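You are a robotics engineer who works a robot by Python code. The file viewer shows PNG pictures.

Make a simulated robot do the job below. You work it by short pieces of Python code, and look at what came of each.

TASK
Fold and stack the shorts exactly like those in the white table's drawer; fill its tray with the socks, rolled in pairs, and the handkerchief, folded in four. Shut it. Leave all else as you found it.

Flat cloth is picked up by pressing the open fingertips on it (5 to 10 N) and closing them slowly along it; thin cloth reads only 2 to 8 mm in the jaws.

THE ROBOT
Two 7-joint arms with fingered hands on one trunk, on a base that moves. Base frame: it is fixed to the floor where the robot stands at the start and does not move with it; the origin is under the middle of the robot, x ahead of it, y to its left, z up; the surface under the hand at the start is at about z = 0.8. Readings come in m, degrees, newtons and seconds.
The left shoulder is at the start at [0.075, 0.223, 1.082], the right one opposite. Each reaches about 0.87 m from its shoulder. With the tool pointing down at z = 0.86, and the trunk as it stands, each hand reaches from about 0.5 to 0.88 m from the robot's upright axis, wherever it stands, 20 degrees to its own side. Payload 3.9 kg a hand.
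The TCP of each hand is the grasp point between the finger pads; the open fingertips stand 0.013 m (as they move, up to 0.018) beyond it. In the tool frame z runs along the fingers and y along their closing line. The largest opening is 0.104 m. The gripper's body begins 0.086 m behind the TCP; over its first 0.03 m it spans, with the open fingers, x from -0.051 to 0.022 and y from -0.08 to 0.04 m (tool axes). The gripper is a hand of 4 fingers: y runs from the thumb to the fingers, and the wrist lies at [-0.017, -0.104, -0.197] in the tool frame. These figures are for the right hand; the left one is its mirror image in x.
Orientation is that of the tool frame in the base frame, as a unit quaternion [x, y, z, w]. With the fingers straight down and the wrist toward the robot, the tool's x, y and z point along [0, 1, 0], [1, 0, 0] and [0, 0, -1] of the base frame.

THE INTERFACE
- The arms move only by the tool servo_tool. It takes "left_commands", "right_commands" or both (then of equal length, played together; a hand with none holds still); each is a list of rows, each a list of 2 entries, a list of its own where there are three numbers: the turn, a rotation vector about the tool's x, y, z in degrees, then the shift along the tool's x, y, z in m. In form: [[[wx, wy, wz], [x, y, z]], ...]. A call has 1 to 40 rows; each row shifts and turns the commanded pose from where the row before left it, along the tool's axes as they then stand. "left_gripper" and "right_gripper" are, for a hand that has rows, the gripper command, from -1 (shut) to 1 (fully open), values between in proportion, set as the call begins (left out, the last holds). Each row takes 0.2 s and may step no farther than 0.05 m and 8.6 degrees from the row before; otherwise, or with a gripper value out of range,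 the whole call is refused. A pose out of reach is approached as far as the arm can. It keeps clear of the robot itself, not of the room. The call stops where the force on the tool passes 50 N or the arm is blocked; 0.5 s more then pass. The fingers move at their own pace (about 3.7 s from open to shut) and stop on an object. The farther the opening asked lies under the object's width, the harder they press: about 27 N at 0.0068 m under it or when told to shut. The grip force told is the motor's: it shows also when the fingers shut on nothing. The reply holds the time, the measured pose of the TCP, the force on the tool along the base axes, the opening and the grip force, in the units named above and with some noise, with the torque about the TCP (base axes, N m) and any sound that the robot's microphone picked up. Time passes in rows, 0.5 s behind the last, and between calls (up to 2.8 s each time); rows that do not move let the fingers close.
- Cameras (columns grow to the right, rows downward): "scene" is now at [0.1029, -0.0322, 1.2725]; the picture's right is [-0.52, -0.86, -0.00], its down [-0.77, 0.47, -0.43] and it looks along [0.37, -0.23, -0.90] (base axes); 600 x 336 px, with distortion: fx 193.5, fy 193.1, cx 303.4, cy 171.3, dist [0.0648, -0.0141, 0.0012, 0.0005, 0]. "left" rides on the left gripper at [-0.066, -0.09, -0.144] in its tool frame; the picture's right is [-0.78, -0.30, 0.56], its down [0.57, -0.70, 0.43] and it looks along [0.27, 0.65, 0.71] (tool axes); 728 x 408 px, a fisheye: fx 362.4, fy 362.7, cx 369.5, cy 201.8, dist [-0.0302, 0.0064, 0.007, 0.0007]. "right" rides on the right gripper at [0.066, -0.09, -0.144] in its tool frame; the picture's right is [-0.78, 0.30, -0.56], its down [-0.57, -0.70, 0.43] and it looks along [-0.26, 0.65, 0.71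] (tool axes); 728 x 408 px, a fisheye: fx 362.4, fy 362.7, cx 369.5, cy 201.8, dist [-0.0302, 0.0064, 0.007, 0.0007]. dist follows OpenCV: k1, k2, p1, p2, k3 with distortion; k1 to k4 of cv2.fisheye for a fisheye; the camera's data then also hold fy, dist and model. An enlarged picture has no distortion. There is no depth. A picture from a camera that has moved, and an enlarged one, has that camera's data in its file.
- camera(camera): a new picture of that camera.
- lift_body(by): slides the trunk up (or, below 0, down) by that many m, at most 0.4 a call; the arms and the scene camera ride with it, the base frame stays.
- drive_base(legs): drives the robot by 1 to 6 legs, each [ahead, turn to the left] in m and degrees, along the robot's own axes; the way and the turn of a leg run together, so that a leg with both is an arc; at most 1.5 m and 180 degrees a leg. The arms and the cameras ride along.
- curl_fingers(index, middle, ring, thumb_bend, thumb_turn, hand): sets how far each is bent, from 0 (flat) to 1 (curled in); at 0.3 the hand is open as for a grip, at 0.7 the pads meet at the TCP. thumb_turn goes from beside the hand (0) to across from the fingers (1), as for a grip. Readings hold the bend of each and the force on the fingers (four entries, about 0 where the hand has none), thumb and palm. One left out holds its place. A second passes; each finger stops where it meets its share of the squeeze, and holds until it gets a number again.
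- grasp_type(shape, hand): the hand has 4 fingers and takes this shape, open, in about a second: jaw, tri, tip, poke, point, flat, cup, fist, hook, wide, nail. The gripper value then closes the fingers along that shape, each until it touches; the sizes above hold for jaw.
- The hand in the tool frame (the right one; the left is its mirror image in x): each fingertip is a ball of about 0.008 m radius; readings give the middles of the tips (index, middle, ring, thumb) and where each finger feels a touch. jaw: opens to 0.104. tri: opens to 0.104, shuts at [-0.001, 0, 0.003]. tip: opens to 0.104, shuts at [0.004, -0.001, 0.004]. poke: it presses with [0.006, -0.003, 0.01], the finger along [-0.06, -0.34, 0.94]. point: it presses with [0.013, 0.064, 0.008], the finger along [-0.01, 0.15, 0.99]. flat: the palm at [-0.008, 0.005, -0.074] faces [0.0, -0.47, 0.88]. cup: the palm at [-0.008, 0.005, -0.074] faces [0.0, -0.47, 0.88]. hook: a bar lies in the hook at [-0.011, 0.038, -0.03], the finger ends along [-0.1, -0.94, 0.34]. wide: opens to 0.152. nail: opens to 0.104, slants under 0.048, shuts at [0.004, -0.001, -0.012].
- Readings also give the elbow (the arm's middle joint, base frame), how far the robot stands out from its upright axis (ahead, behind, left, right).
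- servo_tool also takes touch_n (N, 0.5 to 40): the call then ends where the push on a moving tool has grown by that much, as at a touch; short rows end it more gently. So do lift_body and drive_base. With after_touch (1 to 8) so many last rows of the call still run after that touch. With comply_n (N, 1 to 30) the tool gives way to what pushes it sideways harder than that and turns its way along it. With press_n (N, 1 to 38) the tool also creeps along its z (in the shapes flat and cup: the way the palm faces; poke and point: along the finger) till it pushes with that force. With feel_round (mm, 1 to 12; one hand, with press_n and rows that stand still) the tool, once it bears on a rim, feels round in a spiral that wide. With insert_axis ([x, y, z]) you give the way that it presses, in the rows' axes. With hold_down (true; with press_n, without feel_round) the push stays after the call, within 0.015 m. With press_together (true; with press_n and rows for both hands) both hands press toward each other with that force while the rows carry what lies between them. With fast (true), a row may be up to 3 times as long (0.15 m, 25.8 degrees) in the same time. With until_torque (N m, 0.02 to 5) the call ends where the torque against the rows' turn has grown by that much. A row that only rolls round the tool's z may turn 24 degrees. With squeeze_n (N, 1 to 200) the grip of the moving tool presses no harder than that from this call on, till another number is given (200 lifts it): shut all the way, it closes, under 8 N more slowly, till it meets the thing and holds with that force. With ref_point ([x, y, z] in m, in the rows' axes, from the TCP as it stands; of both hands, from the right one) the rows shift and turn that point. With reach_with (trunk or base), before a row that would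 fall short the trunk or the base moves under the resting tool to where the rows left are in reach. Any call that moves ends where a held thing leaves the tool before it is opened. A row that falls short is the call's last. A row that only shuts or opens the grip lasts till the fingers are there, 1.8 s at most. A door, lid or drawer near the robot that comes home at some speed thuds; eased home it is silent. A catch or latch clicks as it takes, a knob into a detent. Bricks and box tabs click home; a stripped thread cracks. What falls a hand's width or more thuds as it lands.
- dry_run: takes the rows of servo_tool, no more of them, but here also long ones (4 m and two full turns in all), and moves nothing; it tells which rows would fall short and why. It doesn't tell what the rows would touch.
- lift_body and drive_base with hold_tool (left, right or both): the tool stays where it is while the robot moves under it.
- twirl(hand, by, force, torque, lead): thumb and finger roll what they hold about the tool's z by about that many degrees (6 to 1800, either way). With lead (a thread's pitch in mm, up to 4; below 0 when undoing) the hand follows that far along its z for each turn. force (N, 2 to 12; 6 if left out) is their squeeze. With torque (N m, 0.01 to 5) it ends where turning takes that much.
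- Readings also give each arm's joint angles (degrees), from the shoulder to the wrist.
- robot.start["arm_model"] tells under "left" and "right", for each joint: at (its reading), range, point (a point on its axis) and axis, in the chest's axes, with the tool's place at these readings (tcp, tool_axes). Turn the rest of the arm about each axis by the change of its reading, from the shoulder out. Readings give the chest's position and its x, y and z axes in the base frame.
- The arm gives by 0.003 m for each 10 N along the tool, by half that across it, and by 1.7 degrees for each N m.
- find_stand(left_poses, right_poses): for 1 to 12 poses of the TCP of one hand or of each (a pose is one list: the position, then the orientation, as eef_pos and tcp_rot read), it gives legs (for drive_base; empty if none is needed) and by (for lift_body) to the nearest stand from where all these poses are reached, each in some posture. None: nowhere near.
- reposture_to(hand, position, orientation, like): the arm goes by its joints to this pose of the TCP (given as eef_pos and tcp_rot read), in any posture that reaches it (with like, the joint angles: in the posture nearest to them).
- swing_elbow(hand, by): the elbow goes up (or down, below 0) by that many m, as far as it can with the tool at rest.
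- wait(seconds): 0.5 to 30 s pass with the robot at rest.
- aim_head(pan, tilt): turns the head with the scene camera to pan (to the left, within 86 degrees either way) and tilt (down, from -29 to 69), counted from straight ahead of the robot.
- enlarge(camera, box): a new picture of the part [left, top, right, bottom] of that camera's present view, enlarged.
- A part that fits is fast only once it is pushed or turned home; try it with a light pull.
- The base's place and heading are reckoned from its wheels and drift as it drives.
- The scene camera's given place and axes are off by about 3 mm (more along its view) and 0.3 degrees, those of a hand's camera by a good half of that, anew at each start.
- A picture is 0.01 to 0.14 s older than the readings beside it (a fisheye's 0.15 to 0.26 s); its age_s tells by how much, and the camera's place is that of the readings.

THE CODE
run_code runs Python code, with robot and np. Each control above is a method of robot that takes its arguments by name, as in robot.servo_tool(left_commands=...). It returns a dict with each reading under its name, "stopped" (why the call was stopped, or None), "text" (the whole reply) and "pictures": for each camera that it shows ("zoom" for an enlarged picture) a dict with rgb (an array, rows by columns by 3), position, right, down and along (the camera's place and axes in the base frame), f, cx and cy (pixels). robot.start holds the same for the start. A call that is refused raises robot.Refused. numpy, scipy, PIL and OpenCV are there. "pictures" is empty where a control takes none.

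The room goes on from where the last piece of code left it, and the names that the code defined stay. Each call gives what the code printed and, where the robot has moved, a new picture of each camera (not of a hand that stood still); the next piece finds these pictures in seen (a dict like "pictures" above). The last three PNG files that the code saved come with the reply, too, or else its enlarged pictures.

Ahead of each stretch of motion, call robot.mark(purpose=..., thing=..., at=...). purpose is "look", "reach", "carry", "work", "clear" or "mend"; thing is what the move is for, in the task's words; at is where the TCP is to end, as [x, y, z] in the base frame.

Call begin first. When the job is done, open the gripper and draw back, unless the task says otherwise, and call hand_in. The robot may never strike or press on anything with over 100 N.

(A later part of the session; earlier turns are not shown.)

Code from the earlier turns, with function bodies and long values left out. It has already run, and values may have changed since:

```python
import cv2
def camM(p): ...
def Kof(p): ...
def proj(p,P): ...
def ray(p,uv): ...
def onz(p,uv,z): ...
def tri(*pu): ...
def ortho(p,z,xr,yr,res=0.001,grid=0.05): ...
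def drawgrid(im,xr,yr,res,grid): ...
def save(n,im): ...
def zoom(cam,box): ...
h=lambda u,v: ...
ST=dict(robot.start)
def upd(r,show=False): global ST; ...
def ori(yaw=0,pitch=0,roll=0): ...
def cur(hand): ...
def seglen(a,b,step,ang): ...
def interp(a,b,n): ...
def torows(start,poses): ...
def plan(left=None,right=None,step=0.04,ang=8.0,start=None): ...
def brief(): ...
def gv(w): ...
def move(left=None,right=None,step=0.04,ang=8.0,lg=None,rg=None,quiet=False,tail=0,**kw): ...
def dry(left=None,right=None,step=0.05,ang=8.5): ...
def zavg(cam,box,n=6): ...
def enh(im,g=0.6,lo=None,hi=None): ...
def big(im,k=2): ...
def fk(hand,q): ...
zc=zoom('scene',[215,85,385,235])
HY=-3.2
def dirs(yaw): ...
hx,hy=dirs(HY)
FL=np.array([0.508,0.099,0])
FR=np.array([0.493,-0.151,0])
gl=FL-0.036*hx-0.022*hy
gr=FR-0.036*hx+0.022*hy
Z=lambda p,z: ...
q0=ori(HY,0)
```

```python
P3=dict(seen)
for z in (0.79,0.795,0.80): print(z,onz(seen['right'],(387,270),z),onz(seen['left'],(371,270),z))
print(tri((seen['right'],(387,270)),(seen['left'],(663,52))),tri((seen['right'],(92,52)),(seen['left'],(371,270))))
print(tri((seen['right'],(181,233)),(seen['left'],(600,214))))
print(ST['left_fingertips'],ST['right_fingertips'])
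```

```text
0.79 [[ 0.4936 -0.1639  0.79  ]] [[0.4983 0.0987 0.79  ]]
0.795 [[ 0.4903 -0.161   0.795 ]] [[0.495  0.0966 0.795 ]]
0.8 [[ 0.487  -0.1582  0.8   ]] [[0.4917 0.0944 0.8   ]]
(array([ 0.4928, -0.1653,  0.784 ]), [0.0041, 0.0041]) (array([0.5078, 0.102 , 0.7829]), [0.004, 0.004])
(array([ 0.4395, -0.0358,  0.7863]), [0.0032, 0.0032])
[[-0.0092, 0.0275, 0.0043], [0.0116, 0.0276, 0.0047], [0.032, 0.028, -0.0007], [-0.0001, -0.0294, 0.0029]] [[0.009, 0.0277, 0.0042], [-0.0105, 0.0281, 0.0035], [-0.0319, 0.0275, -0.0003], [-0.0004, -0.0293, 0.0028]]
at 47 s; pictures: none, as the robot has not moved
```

```python
gr=np.array([0.4936,-0.163,0])-0.037*hx+0.022*hy; gl=np.array([0.498,0.099,0])-0.037*hx-0.022*hy
move(left=[(Z(gl,0.812),q0)],right=[(Z(gr,0.812),q0)],step=0.015,quiet=True)
ZERO=[[0,0,0],[0,0,0]]
def still(hands,n,**kw):
    r=upd(robot.servo_tool(**{k+'_commands':[ZERO]*n for k in hands},**kw))
    extra=[l for l in r['text'].split('\n') if (':' not in l or l.split(':')[0] not in robot.start) and 'joints allow' not in l]
    if extra: print('  >>',extra)
    return r
r=still(['left','right'],6,press_n=7); brief()
print(ST['left_finger forces'],ST['right_finger forces'])
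```

```text
>> ["left joints allow a turn about the tool's z of: [100.0, -40.0]", "right joints allow a turn about the tool's z of: [40.0, -100.0]"]
  >> ['left_mean force: [-0.09, 0.07, 5.5]', 'left_touch: [-, -, -, [-0.0032, -0.0324, 0.0129]]', 'right_mean force: [-0.38, -0.39, 6.11]']
left [0.4602 0.0792 0.8092] F [-0.1, -0.3, 7.7] w 0.0397 gf 0.1 elb [0.048, 0.2539, 0.959] q [26.0, 14.6, -30.0, 84.2, 4.2, -67.8, 37.3]
right [ 0.4579 -0.1391  0.8124] F [-0.3, -0.5, 8.2] w 0.0394 gf 0.1 elb [0.0311, -0.2729, 0.9609] q [27.7, 12.6, -29.8, 81.7, 2.6, -68.2, 38.7]
t 49.1 base [-0.195, -0.0021, -2.6] chest z 1.2017
[0.1, 0.0, 0.1, 0.0, 2.3, 0.1] [0.1, 0.0, 0.0, 0.1, 0.1, 0.0]
at 49 s; pictures: scene, right, left
```

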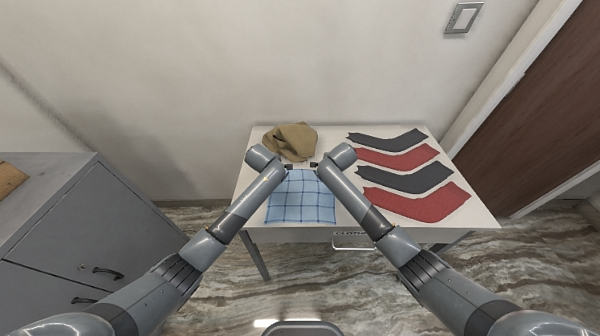

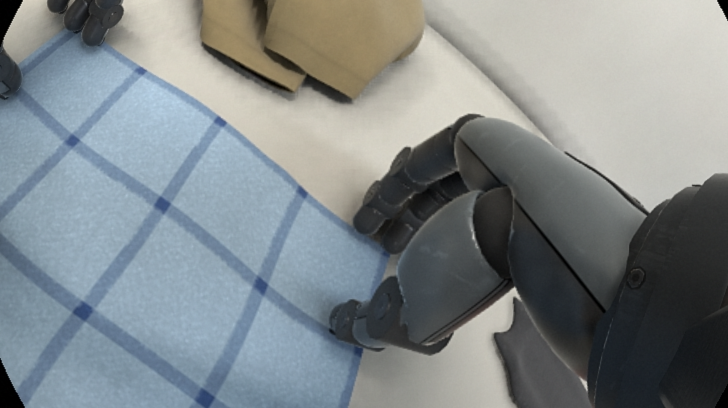

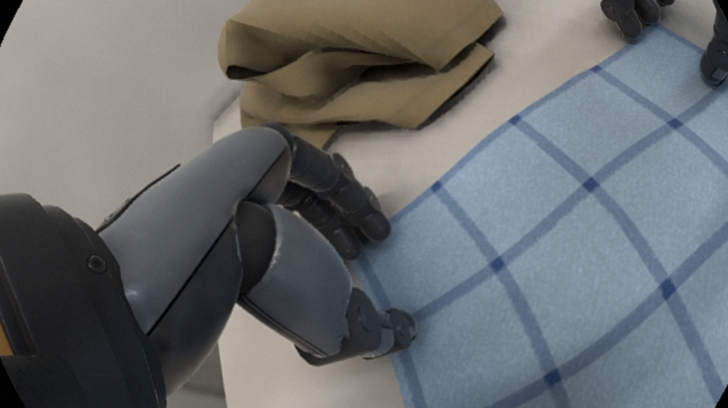

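```python
r=still(['left','right'],10,press_n=7,left_gripper=-1,right_gripper=-1); brief()
print(ST['left_finger forces'],ST['right_finger forces'],ST['left_fingertips'],ST['right_fingertips'])
a=robot.camera(camera='left')['pictures']['left']; b=robot.camera(camera='right')['pictures']['right']; save('z0',np.hstack([a['rgb'],b['rgb']]))
robot.mark(purpose='work',thing='handkerchief, first fold',at=list(Z(gl-0.19*hx,0.815)))
pl,_=cur('left'); pr,_=cur('right')
move(left=[(Z(pl-0.01*hx,0.845),q0)],right=[(Z(pr-0.01*hx,0.848),q0)],step=0.012)
```

```text
>> ['left_mean force: [-0.1, -1.03, 6.77]', 'left_touch: [-, -, -, [-0.0023, -0.0122, 0.013]]', 'right_mean force: [-1.26, 1.22, 6.68]']
left [0.4602 0.078  0.8089] F [-1.2, -1.0, 6.5] w 0.0 gf 27.1 elb [0.047, 0.253, 0.9578] q [25.9, 14.5, -30.1, 84.2, 3.9, -67.5, 37.5]
right [ 0.4577 -0.1378  0.8108] F [-1.2, 1.0, 7.4] w 0.0 gf 27.3 elb [0.0301, -0.2731, 0.9611] q [27.5, 12.5, -30.0, 81.7, 2.1, -67.7, 39.0]
t 53.4 base [-0.195, -0.0021, -2.6] chest z 1.2016
[0.0, 0.0, 0.0, 0.0, 2.6, 0.1] [0.1, 0.1, 0.1, 0.0, 0.0, 0.1] [[-0.0073, 0.0036, 0.0045], [0.0112, 0.0018, 0.0029], [0.0291, -0.0005, 0.0011], [0.0007, -0.0078, 0.004]] [[0.0065, 0.0015, 0.0037], [-0.0115, 0.0025, 0.0032], [-0.0286, 0.0, 0.0001], [-0.0023, -0.0046, 0.0028]]
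  >> ["left joints allow a turn about the tool's z of: [120.0, -40.0]", "right joints allow a turn about the tool's z of: [40.0, -110.0]"]
left [0.4498 0.0803 0.8389] F [0.4, 0.0, -0.2] w 0.0 gf 26.8 elb [0.0451, 0.2579, 0.9579] q [25.3, 15.3, -28.8, 90.7, 4.9, -73.7, 36.3]
right [ 0.4489 -0.1391  0.844 ] F [-0.4, 0.0, 0.2] w 0.0 gf 3.6 elb [0.0311, -0.276, 0.9619] q [27.6, 13.1, -28.6, 87.8, 3.2, -74.8, 37.6]
t 54.6 base [-0.195, -0.0021, -2.6] chest z 1.2018
at 55 s; pictures: scene, right, left, z0.png
```

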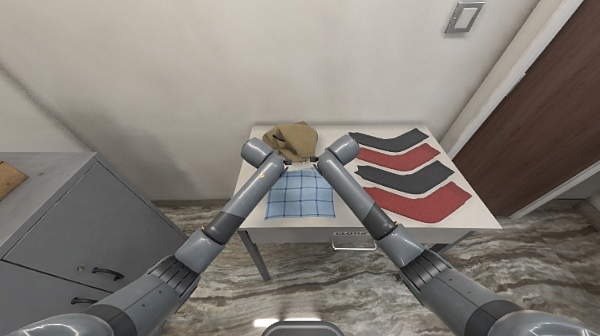

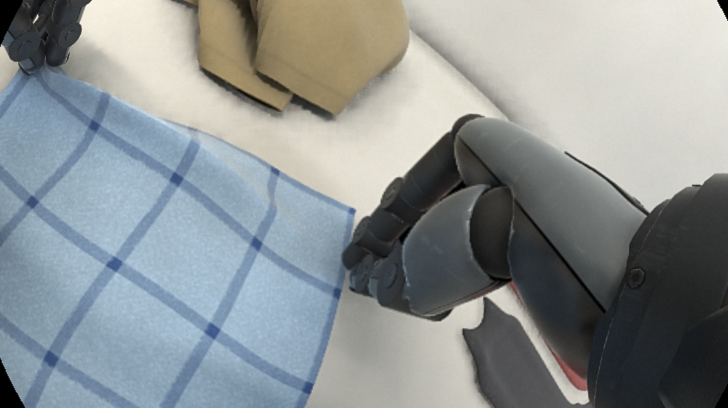

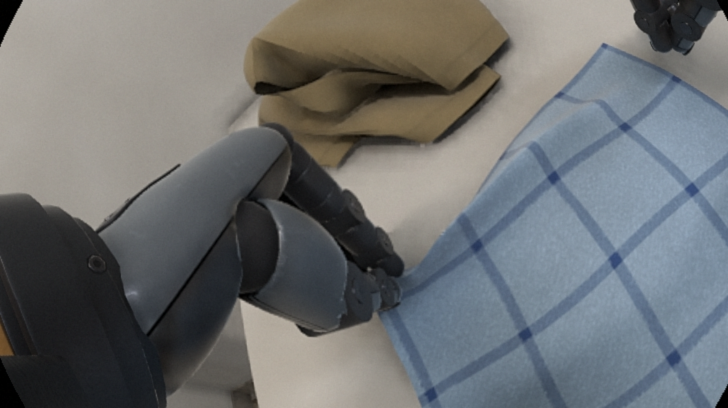

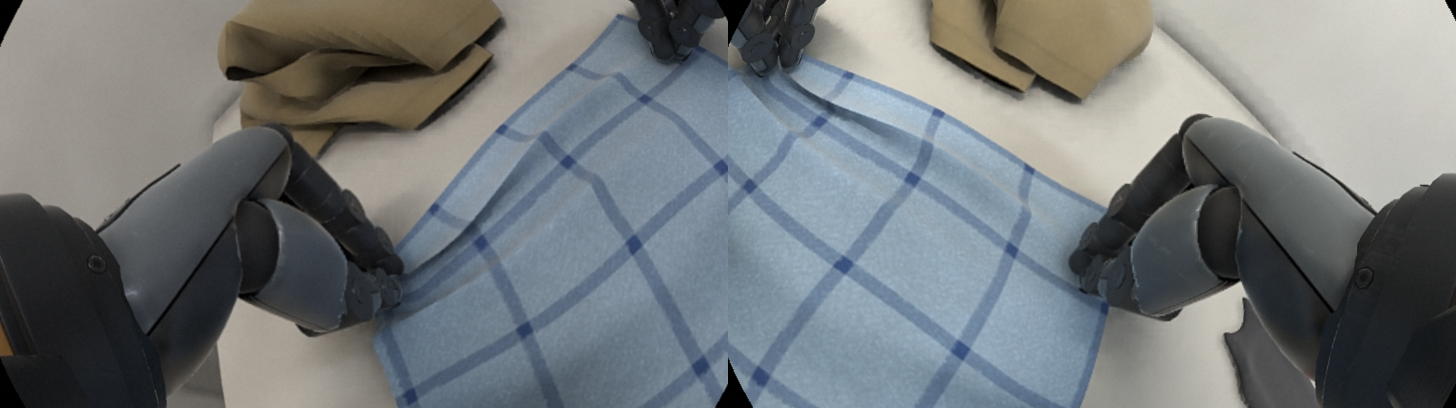

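```python
print(onz(seen['right'],[(355,208),(337,293),(308,388),(274,171),(257,244)],0.797))
print(onz(P3['right'],[(387,270),(355,360),(305,217),(269,304)],0.797))
print(ST['right_tcp_rot'],ST['left_tcp_rot'],ST['right_fingertips'],ST['left_fingertips'],ST['left_bend'],ST['right_bend'])
a=zoom('left',[330,220,450,340]); b=zoom('right',[300,200,420,320]); save('z0',np.hstack([a['rgb'],b['rgb']]))
```

```text
[[ 0.5179 -0.1397  0.797 ]
 [ 0.4534 -0.1479  0.797 ]
 [ 0.3911 -0.1501  0.797 ]
 [ 0.5062 -0.0776  0.797 ]
 [ 0.4551 -0.0903  0.797 ]]
[[ 0.489  -0.1599  0.797 ]
 [ 0.423  -0.156   0.797 ]
 [ 0.4905 -0.0947  0.797 ]
 [ 0.4303 -0.0966  0.797 ]]
[0.728, 0.685, -0.005, 0.0] [0.727, 0.686, -0.001, 0.0] [[0.0069, 0.0038, 0.0034], [-0.0105, 0.0038, 0.0039], [-0.0298, 0.0028, -0.0002], [-0.0011, -0.0031, 0.0023]] [[-0.0073, 0.0036, 0.0045], [0.0112, 0.0018, 0.0029], [0.0291, -0.0005, 0.0011], [0.0007, -0.0078, 0.004]] [0.7, 0.72, 0.72, 0.71, 1.0] [0.7, 0.71, 0.71, 0.7, 1.0]
at 55 s; pictures: z0.png
```

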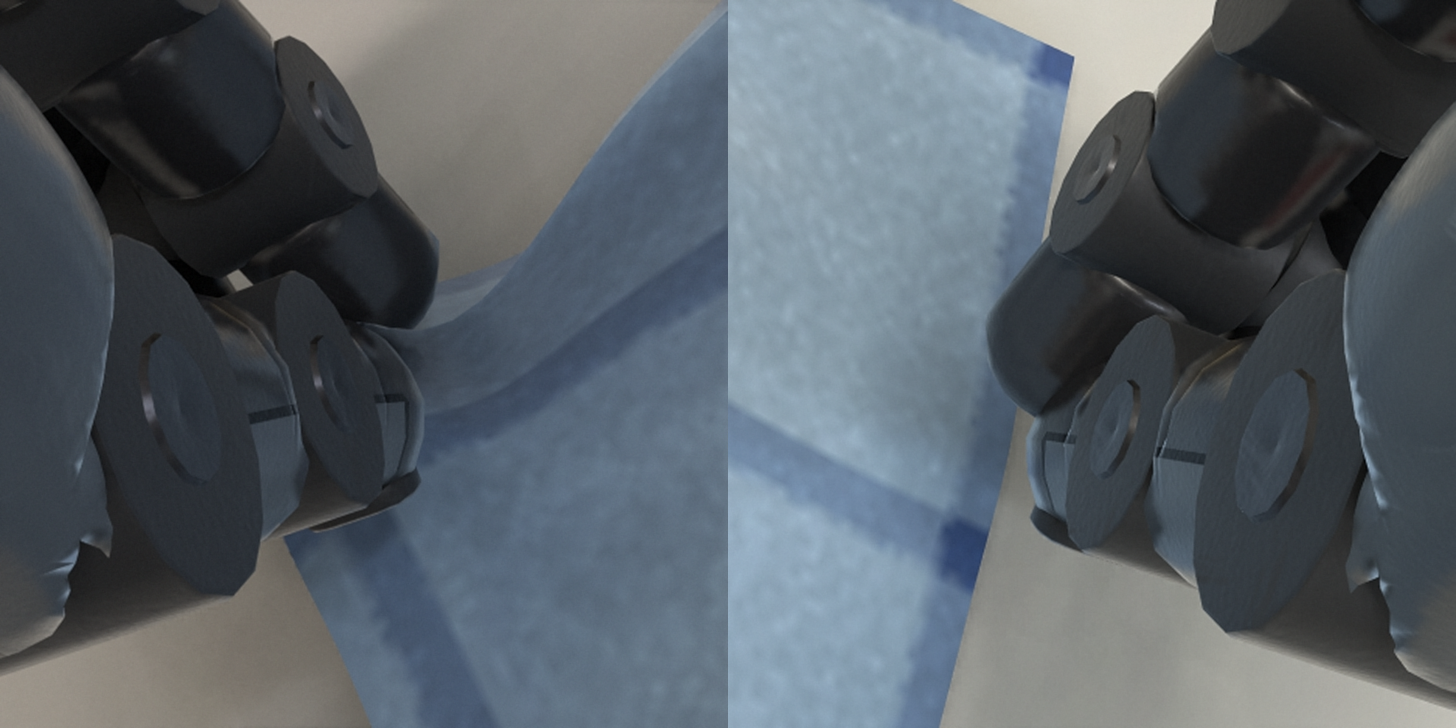

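```python
robot.mark(purpose='mend',thing='handkerchief, right corner',at=[0.476,-0.12,0.811])
qr=ori(HY,-1.5)
move(right=[([0.475,-0.120,0.826],qr)],rg=gv(0.04),step=0.012,tail=3,quiet=True)
move(right=[([0.475,-0.120,0.814],qr)],step=0.012,quiet=True)
r=still(['right'],6,press_n=9); brief(); print(ST['right_finger forces'],ST['right_fingertips'])
a=robot.camera(camera='right')['pictures']['right']
r=still(['right'],9,press_n=9,right_gripper=-1); brief(); print(ST['right_finger forces'],ST['right_fingertips'])
save('z0',a['rgb'])
```

```text
>> ['left_mean force: [-0.01, 0.07, -0.08]', 'right_mean force: [-0.15, 0.01, -0.06]', "right joints allow a turn about the tool's z of: [30.0, -90.0]"]
  >> ["right joints allow a turn about the tool's z of: [30.0, -90.0]"]
  >> ['left_mean force: [0.16, -0.03, -0.1]', 'right_mean force: [-0.58, -0.8, 7.13]']
left [0.4497 0.0806 0.8401] F [0.2, 0.0, -0.1] w 0.0 gf 26.7 elb [0.0461, 0.258, 0.959] q [25.4, 15.2, -28.7, 90.6, 4.9, -73.7, 36.3]
right [ 0.4749 -0.1195  0.8117] F [-0.6, -1.7, 8.1] w 0.0418 gf 0.1 elb [0.0548, -0.2681, 0.9779] q [33.2, 12.8, -33.4, 75.8, 6.1, -67.4, 41.5]
t 58.5 base [-0.195, -0.0021, -2.6] chest z 1.202
[0.0, 0.2, 0.0, 0.0, 0.0, 0.0] [[0.0093, 0.0266, 0.0031], [-0.0112, 0.0278, 0.0038], [-0.0326, 0.0276, -0.0006], [0.0005, -0.0282, 0.0028]]
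  >> ['left_mean force: [0.23, -0.35, -0.24]', 'right_mean force: [-0.07, 0.01, 8.69]']
left [0.4498 0.0807 0.8401] F [0.2, -0.2, -0.3] w 0.0 gf 27.3 elb [0.0461, 0.258, 0.959] q [25.4, 15.2, -28.7, 90.6, 4.9, -73.7, 36.3]
right [ 0.4745 -0.1195  0.8116] F [0.7, -0.1, 7.8] w 0.0 gf 27.0 elb [0.0548, -0.2681, 0.9779] q [33.4, 12.7, -33.4, 75.7, 6.4, -67.7, 41.3]
t 63.0 base [-0.195, -0.0021, -2.6] chest z 1.202
[0.0, 0.1, 0.0, 0.1, 0.0, 0.0] [[0.0069, 0.0043, 0.0041], [-0.0109, 0.001, 0.0044], [-0.0293, 0.0006, -0.0001], [-0.0024, 0.0007, 0.0022]]
at 63 s; pictures: scene, right, z0.png
```

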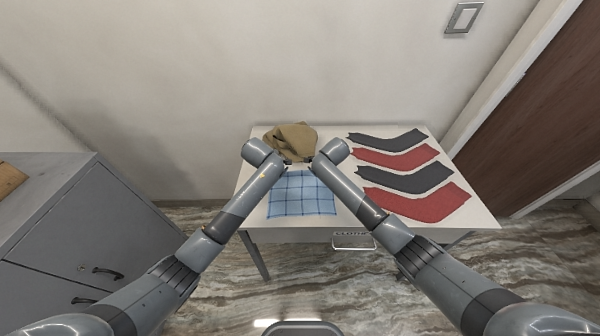

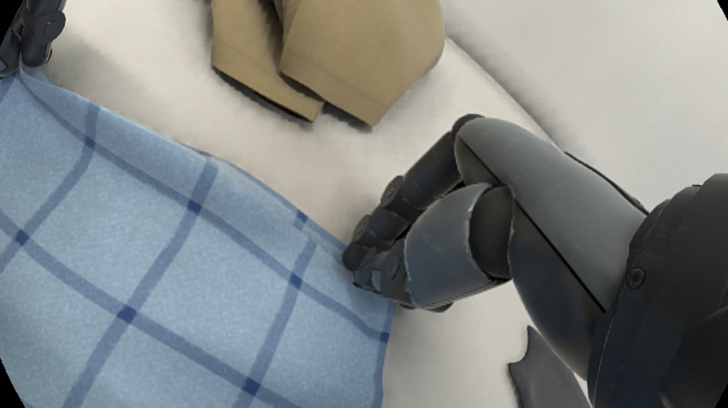

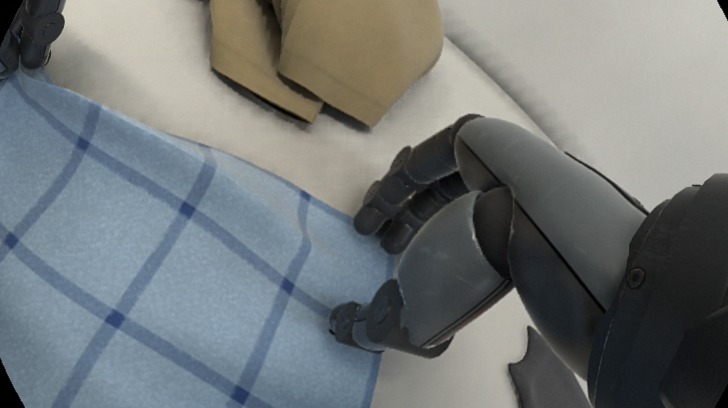

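```python
robot.mark(purpose='work',thing='handkerchief, first fold',at=list(Z(gr-0.19*hx,0.815)))
move(right=[([0.455,-0.122,0.843],q0)],step=0.012)
a=zoom('right',[260,180,440,360]); save('z0',a['rgb']); print(ST['right_fingertips'])
```

```text
>> ["right joints allow a turn about the tool's z of: [30.0, -110.0]"]
left [0.4503 0.0803 0.8397] F [-0.1, 0.0, -0.1] w 0.0 gf 27.0 elb [0.0461, 0.258, 0.959] q [25.4, 15.2, -28.7, 90.6, 4.9, -73.7, 36.3]
right [ 0.4546 -0.1229  0.8378] F [-0.3, -0.2, 0.2] w 0.0 gf 21.6 elb [0.041, -0.2779, 0.97] q [30.1, 14.2, -32.3, 85.2, 5.1, -73.4, 41.4]
t 64.3 base [-0.195, -0.0021, -2.6] chest z 1.202
[[0.0069, 0.0043, 0.0041], [-0.0105, 0.0022, 0.0047], [-0.0293, 0.0006, -0.0001], [-0.0024, 0.0007, 0.0022]]
at 64 s; pictures: scene, right, z0.png
```

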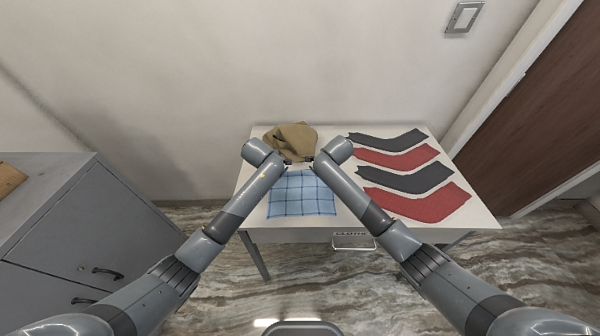

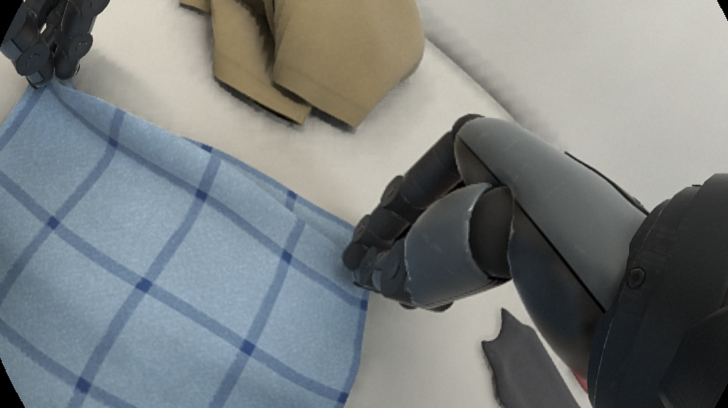

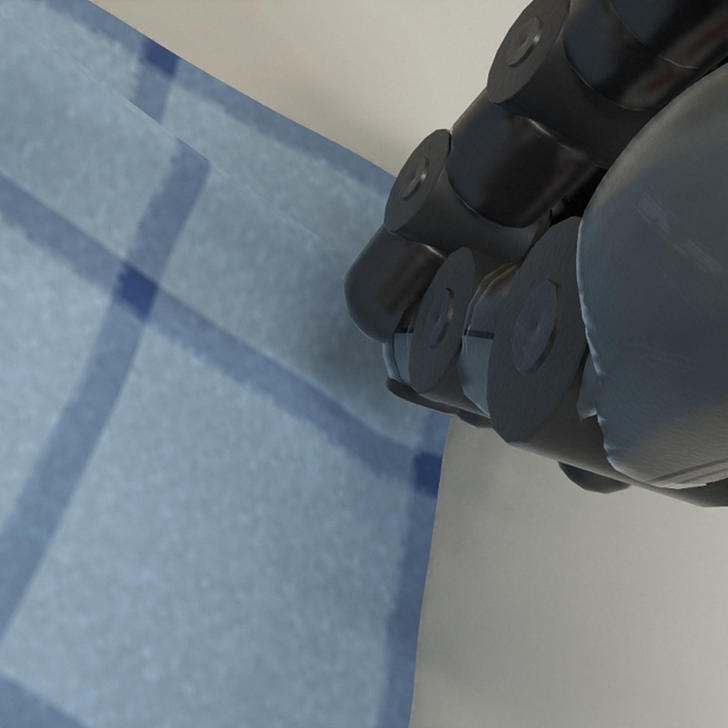

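```python
zc=zoom('scene',[240,150,365,235]); 
save('o',ortho(zc,0.797,(0.2,0.55),(-0.25,0.2),0.0005))
```

```text
at 65 s; pictures: o.png
```

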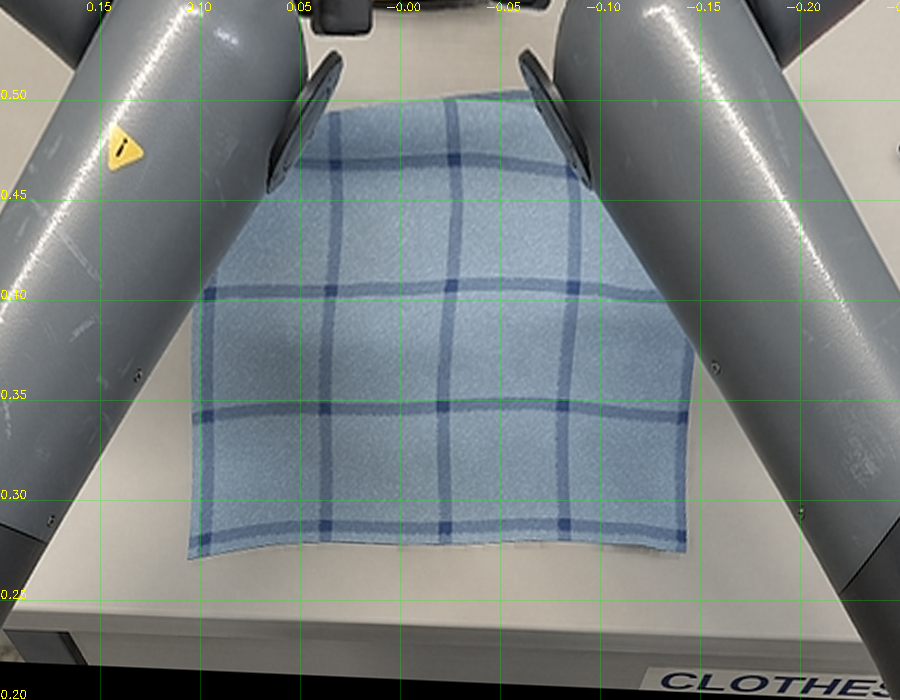

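```python
def arc(p0,p1,hgt,n,z0=None):
    p0=np.array(p0,float);p1=np.array(p1,float); out=[]
    for t in np.arange(1,n+1)/n:
        s=(1-np.cos(np.pi*t))/2; p=p0+(p1-p0)*s; p[2]+=hgt*np.sin(np.pi*t); out.append(p)
    return out
pl,_=cur('left'); pr,_=cur('right'); n=12
L=[(p,ori(HY*(1-(i+1)/n),45*(i+1)/n)) for i,p in enumerate(arc(pl,[0.293,0.082,0.824],0.052,n))]
Rr=[(p,ori(HY*(1-(i+1)/n),45*(i+1)/n)) for i,p in enumerate(arc(pr,[0.306,-0.127,0.826],0.052,n))]
move(left=L,right=Rr)
zc=zoom('scene',[240,160,365,245]); save('z0',big(zc['rgb']))
```

```text
>> ["left joints allow a turn about the tool's z of: [220.0, -50.0]", "right joints allow a turn about the tool's z of: [50.0, -140.0]"]
left [0.2925 0.0812 0.8236] F [-0.1, -0.1, -0.4] w 0.0 gf 26.8 elb [-0.1821, 0.312, 0.9369] q [-18.0, 23.0, -38.5, 104.9, -87.0, -39.5, 101.3]
right [ 0.3058 -0.1263  0.8252] F [0.1, -0.3, 0.5] w 0.0 gf 2.6 elb [-0.19, -0.3309, 0.9351] q [-14.0, 24.5, -37.6, 103.1, -84.1, -33.7, 101.2]
t 67.7 base [-0.195, -0.0021, -2.6] chest z 1.2022
at 68 s; pictures: scene, right, left, z0.png
```

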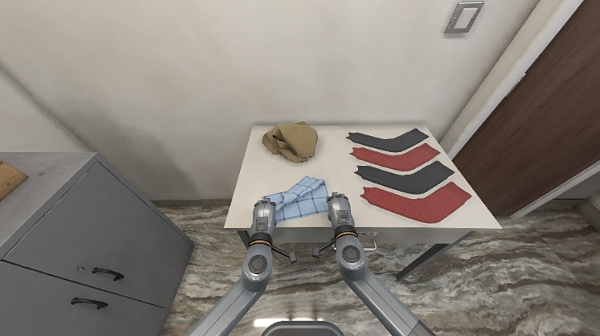

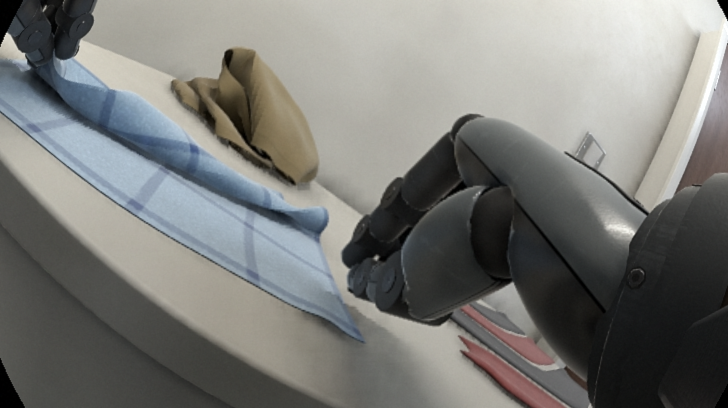

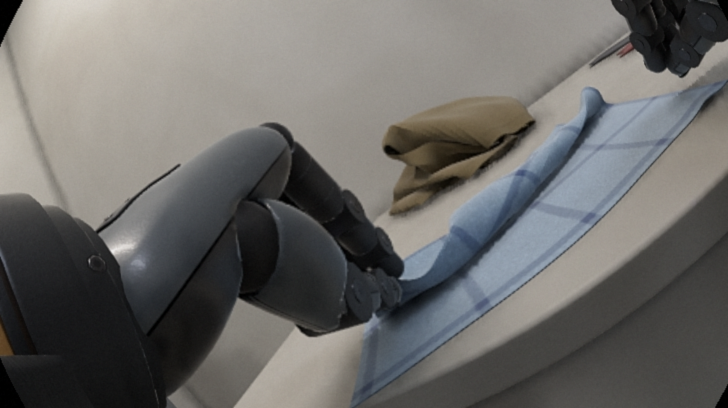

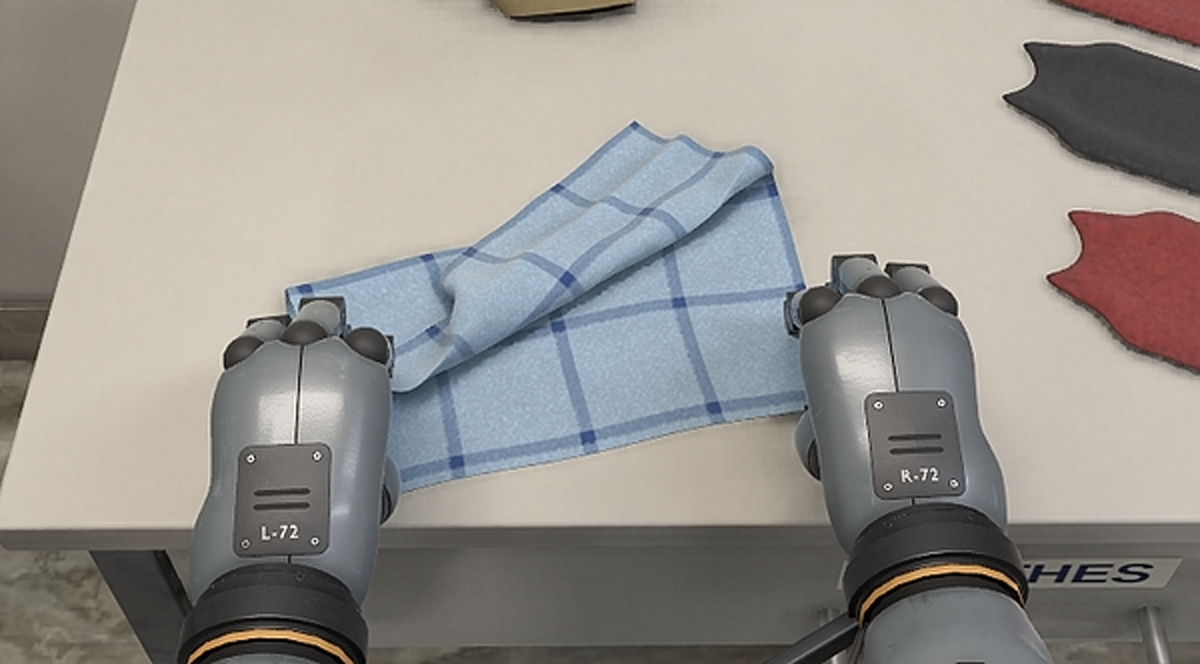

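```python
save('o',ortho(zc,0.798,(0.2,0.55),(-0.25,0.2),0.0005))
print(onz(seen['left'],[(352,404),(728,82)],0.797),onz(seen['right'],[(364,342)],0.797))
a=zoom('left',[330,210,490,370]); b=zoom('right',[0,0,160,160]); save('z0',np.hstack([a['rgb'],b['rgb']]))
```

```text
[[ 0.2312  0.0977  0.797 ]
 [ 0.2713 -0.1252  0.797 ]] [[ 0.2945 -0.145   0.797 ]]
at 68 s; pictures: o.png, z0.png
```

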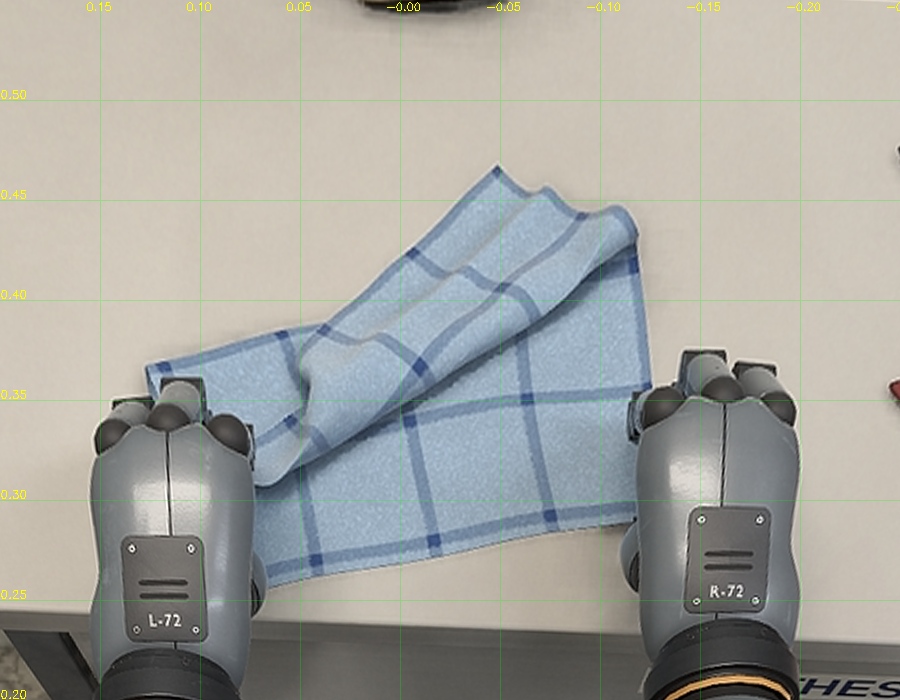

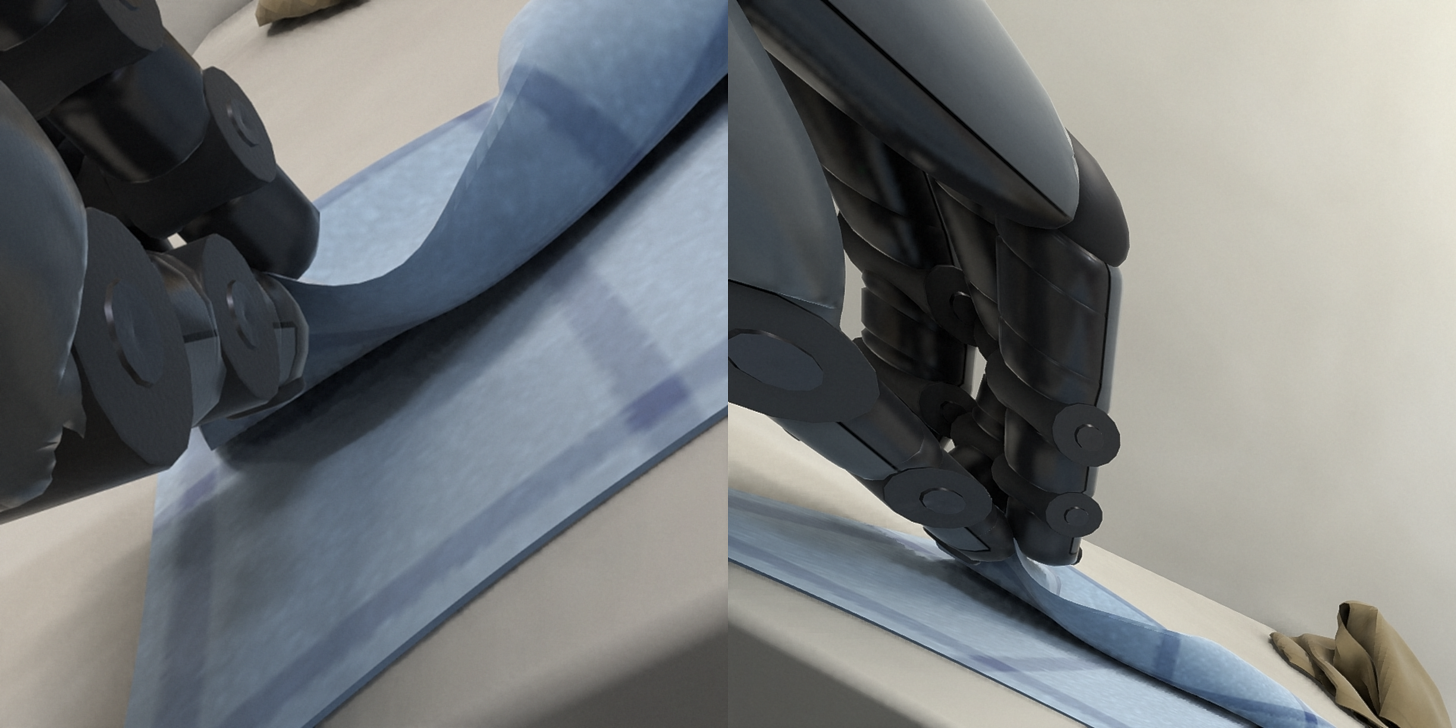

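```python
robot.mark(purpose='mend',thing='handkerchief, right corner',at=[0.437,-0.069,0.811])
move(right=[([0.35,-0.12,0.885],ori(20,25))],quiet=True)
r=upd(robot.grasp_type(shape='tip',hand='right')); print(ST['right_fingertips'],ST['right_bend'])
qr=ori(75,0)
r=dry(right=[([0.437,-0.069,0.845],qr),([0.437,-0.069,0.81],qr)])
if 'every row is in reach' in r['text']:
    move(right=[([0.437,-0.069,0.84],qr)],rg=gv(0.04)); print(ST['right_fingertips'],ST['right_bend'])
```

```text
>> ["right joints allow a turn about the tool's z of: [90.0, -260.0]"]
[[0.012, 0.0583, 0.0022], [-0.0106, -0.0041, -0.0444], [-0.0306, -0.0096, -0.0511], [0.0002, -0.0559, 0.002]] [0.33, 0.92, 0.93, 0.37, 0.98]
every row is in reach
right fingertips at the last pose, as now bent (base frame): [[0.44, -0.009, 0.808], [0.446, -0.075, 0.854], [0.463, -0.084, 0.861], [0.421, -0.125, 0.809]]
  >> ["right joints allow a turn about the tool's z of: [20.0, -40.0]"]
left [0.2922 0.0806 0.8241] F [-0.3, 0.1, 0.0] w 0.0 gf 27.5 elb [-0.1818, 0.3119, 0.9369] q [-18.0, 23.0, -38.5, 104.8, -86.8, -39.4, 101.2]
right [ 0.4365 -0.069   0.8406] F [-0.3, 0.0, 0.3] w 0.0389 gf 0.1 elb [0.139, -0.3499, 1.141] q [66.5, 39.6, -74.0, 75.4, 102.9, -46.7, -40.9]
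t 72.2 base [-0.195, -0.0021, -2.6] chest z 1.2029
[[0.0094, 0.0275, 0.0042], [-0.011, -0.0031, -0.0465], [-0.03, -0.0062, -0.0541], [0.0003, -0.0283, 0.0026]] [0.55, 0.93, 0.95, 0.55, 1.0]
at 72 s; pictures: scene, right
```

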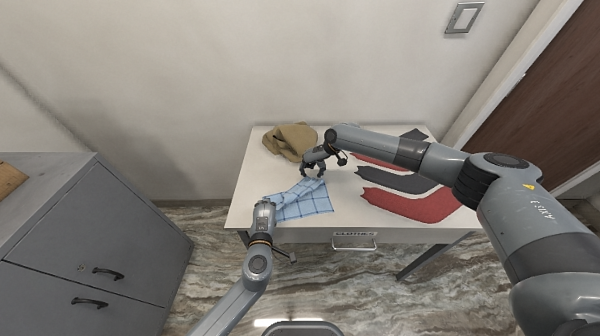

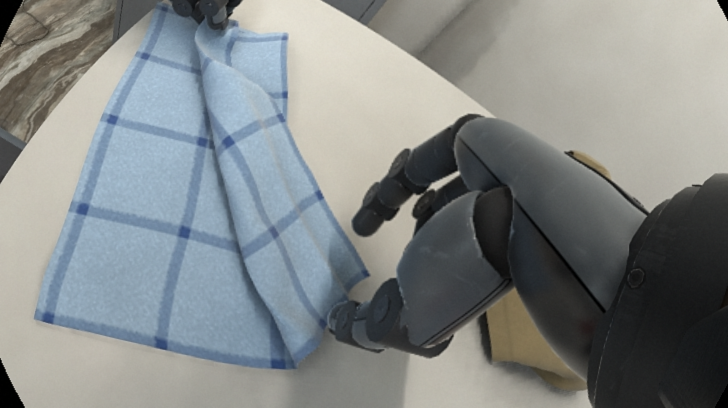

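```python
def tips(hand,pose=None):
    p,q=pose if pose else cur(hand); return p+q.apply(np.array(ST[hand+'_fingertips']))
def overlay(pic,pts,k=1,col=(255,0,0)):
    im=np.ascontiguousarray(big(pic['rgb'],k) if k!=1 else pic['rgb'].copy())
    for i,uv in enumerate(proj(pic,pts)):
        c=(int(round((uv[0]+.5)*k-.5)),int(round((uv[1]+.5)*k-.5))); cv2.circle(im,c,5,col,1); cv2.putText(im,str(i),(c[0]+5,c[1]-5),0,0.45,col,1)
    return im
zz=zoom('right',[200,170,420,390])
T=tips('right')[[0,3]]; T[:,2]=0.798
save('z0',overlay(zz,T)); print(T, onz(seen['right'],[(369,275),(34,319),(159,3)],0.797))
```

```text
[[ 0.4344 -0.04    0.798 ]
 [ 0.429  -0.0963  0.798 ]] [[ 0.4651 -0.0473  0.797 ]
 [ 0.2849 -0.1375  0.797 ]
 [ 0.2396  0.1081  0.797 ]]
at 72 s; pictures: z0.png
```

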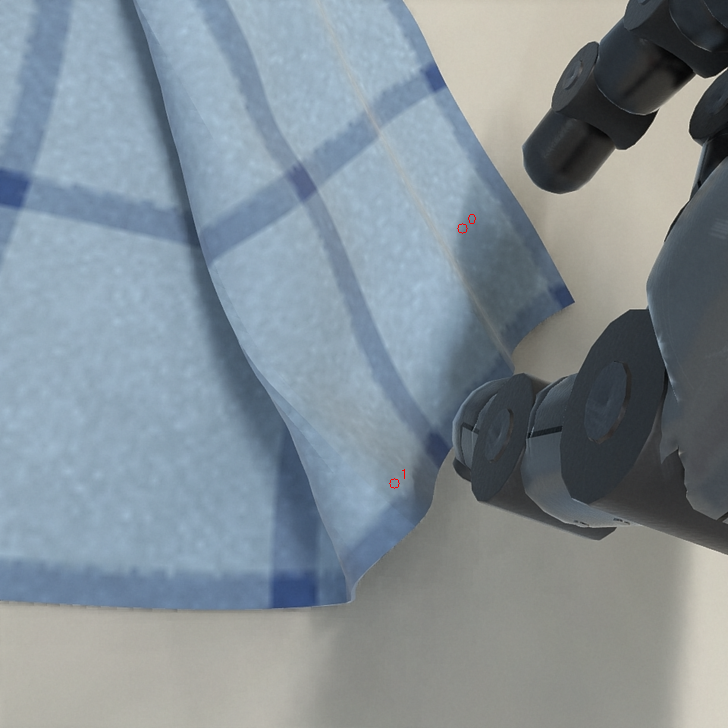

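```python
qr=ori(75,-1)
move(right=[([0.438,-0.061,0.814],qr)],step=0.014,quiet=True)
r=still(['right'],5,press_n=7); brief(); print(ST['right_finger forces'],ST['right_fingertips'])
a=zoom('right',[260,170,440,350])
r=still(['right'],9,press_n=7,right_gripper=-1); brief(); print(ST['right_finger forces'],ST['right_fingertips'])
b=zoom('right',[260,170,440,350])
move(right=[([0.43,-0.068,0.845],ori(70,0))],step=0.012); print(ST['right_finger forces'],ST['right_fingertips'])
c=zoom('right',[260,170,440,350])
save('z0',cv2.resize(np.hstack([a['rgb'],b['rgb'],c['rgb']]),None,fx=0.7,fy=0.7,interpolation=cv2.INTER_AREA))
```

```text
>> ["right joints allow a turn about the tool's z of: [10.0, -30.0]"]
  >> ['left_mean force: [-0.3, 0.14, -0.11]', 'right_mean force: [-0.73, -0.41, 4.99]']
left [0.2918 0.081  0.8243] F [-0.3, 0.2, -0.1] w 0.0 gf 27.3 elb [-0.1818, 0.3119, 0.9369] q [-18.0, 23.0, -38.5, 104.8, -86.9, -39.4, 101.2]
right [ 0.438  -0.0597  0.8127] F [-1.5, -0.5, 7.2] w 0.0406 gf 0.1 elb [0.1421, -0.332, 1.126] q [65.2, 35.2, -74.7, 70.5, 101.2, -45.7, -42.2]
t 74.1 base [-0.195, -0.0021, -2.6] chest z 1.2029
[0.3, 0.0, 0.1, 0.1, 0.0, 0.0] [[0.008, 0.0257, 0.0041], [-0.011, -0.0031, -0.0465], [-0.03, -0.0062, -0.0541], [0.0003, -0.0283, 0.0026]]
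  >> ['left_mean force: [0.06, -0.34, -0.02]', 'right_mean force: [-0.08, 0.16, 4.75]']
left [0.2921 0.0808 0.8242] F [-0.4, 0.1, 0.0] w 0.0 gf 26.5 elb [-0.1818, 0.3119, 0.9369] q [-18.0, 23.0, -38.5, 104.8, -86.9, -39.4, 101.3]
right [ 0.4387 -0.06    0.8077] F [-0.9, -1.6, 7.5] w 0.0 gf 27.1 elb [0.1419, -0.33, 1.1231] q [64.9, 34.6, -74.8, 69.7, 100.8, -45.6, -42.5]
t 78.6 base [-0.195, -0.0021, -2.6] chest z 1.2029
[0.0, 0.1, 0.0, 0.1, 0.0, 0.1] [[0.0059, -0.0123, -0.0035], [-0.011, -0.0019, -0.0542], [-0.03, -0.0051, -0.0607], [-0.0053, 0.0056, -0.0031]]
  >> ["right joints allow a turn about the tool's z of: [170.0, -50.0]"]
left [0.2926 0.0809 0.8239] F [-0.3, 0.0, 0.0] w 0.0 gf 26.8 elb [-0.1818, 0.3119, 0.9369] q [-18.0, 23.0, -38.5, 104.8, -86.8, -39.4, 101.2]
right [ 0.4298 -0.0681  0.8408] F [-0.2, -0.1, 0.2] w 0.0 gf 2.7 elb [0.1329, -0.3628, 1.1431] q [65.9, 42.3, -75.7, 81.3, 96.6, -42.7, -29.8]
t 79.9 base [-0.195, -0.0021, -2.6] chest z 1.2028
[0.0, 0.0, 0.0, 0.0, 0.1, 0.0] [[0.0058, -0.0067, -0.0015], [-0.0105, -0.003, -0.0547], [-0.0299, -0.0066, -0.0633], [-0.0053, 0.0019, -0.0005]]
at 80 s; pictures: scene, right, z0.png
```

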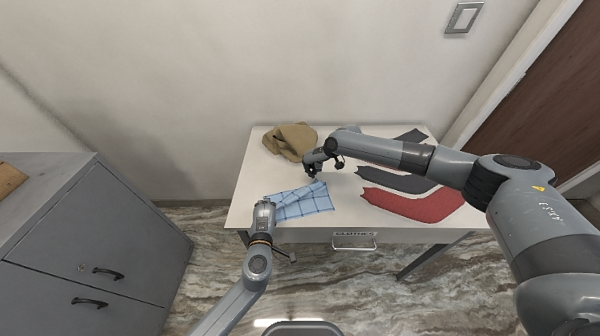

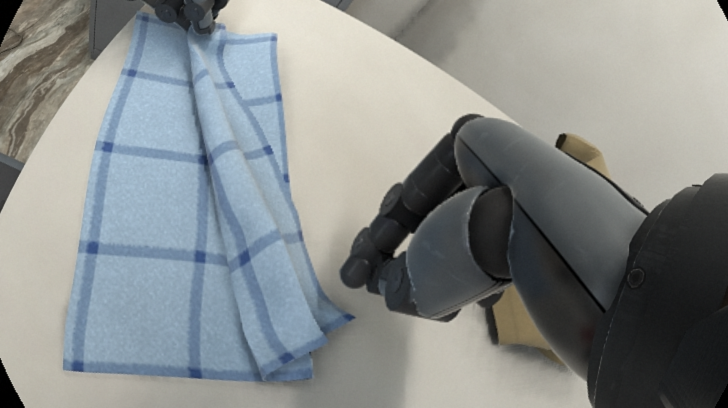

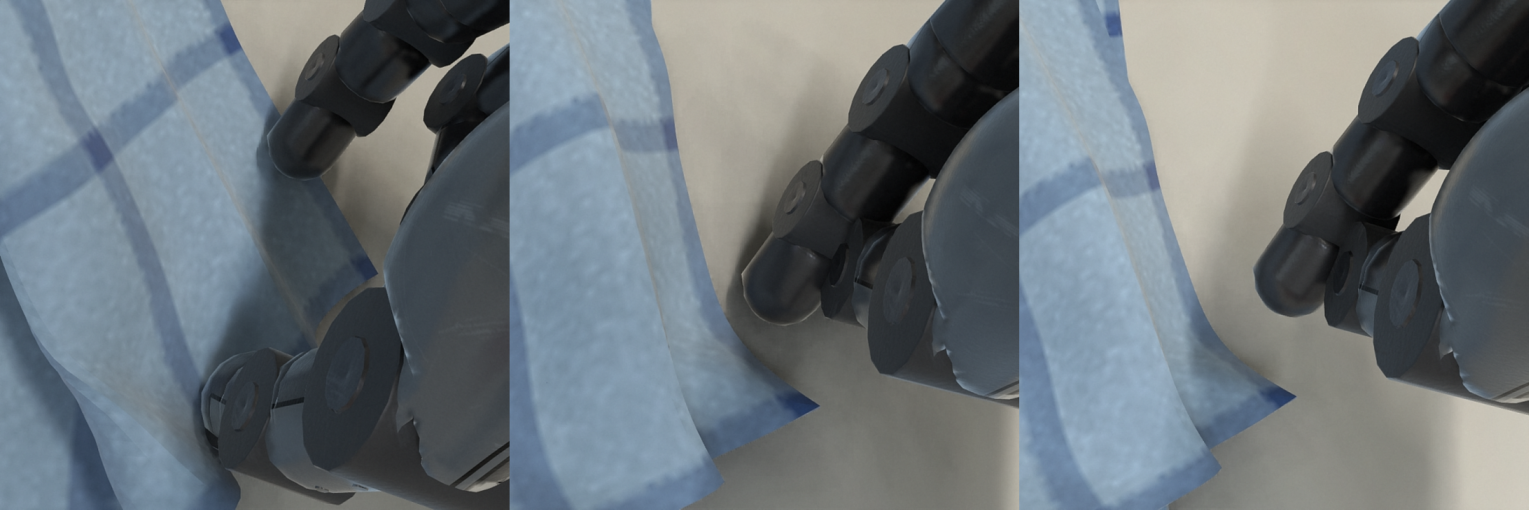

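```python
zc=zoom('scene',[245,160,350,235]); save('z0',big(zc['rgb']))
save('o',ortho(seen['right'],0.798,(0.2,0.52),(-0.2,0.17),0.0004,0.02))
zz=zoom('right',[190,200,390,400]); save('z1',zz['rgb'])
```

```text
at 80 s; pictures: z0.png, o.png, z1.png
```

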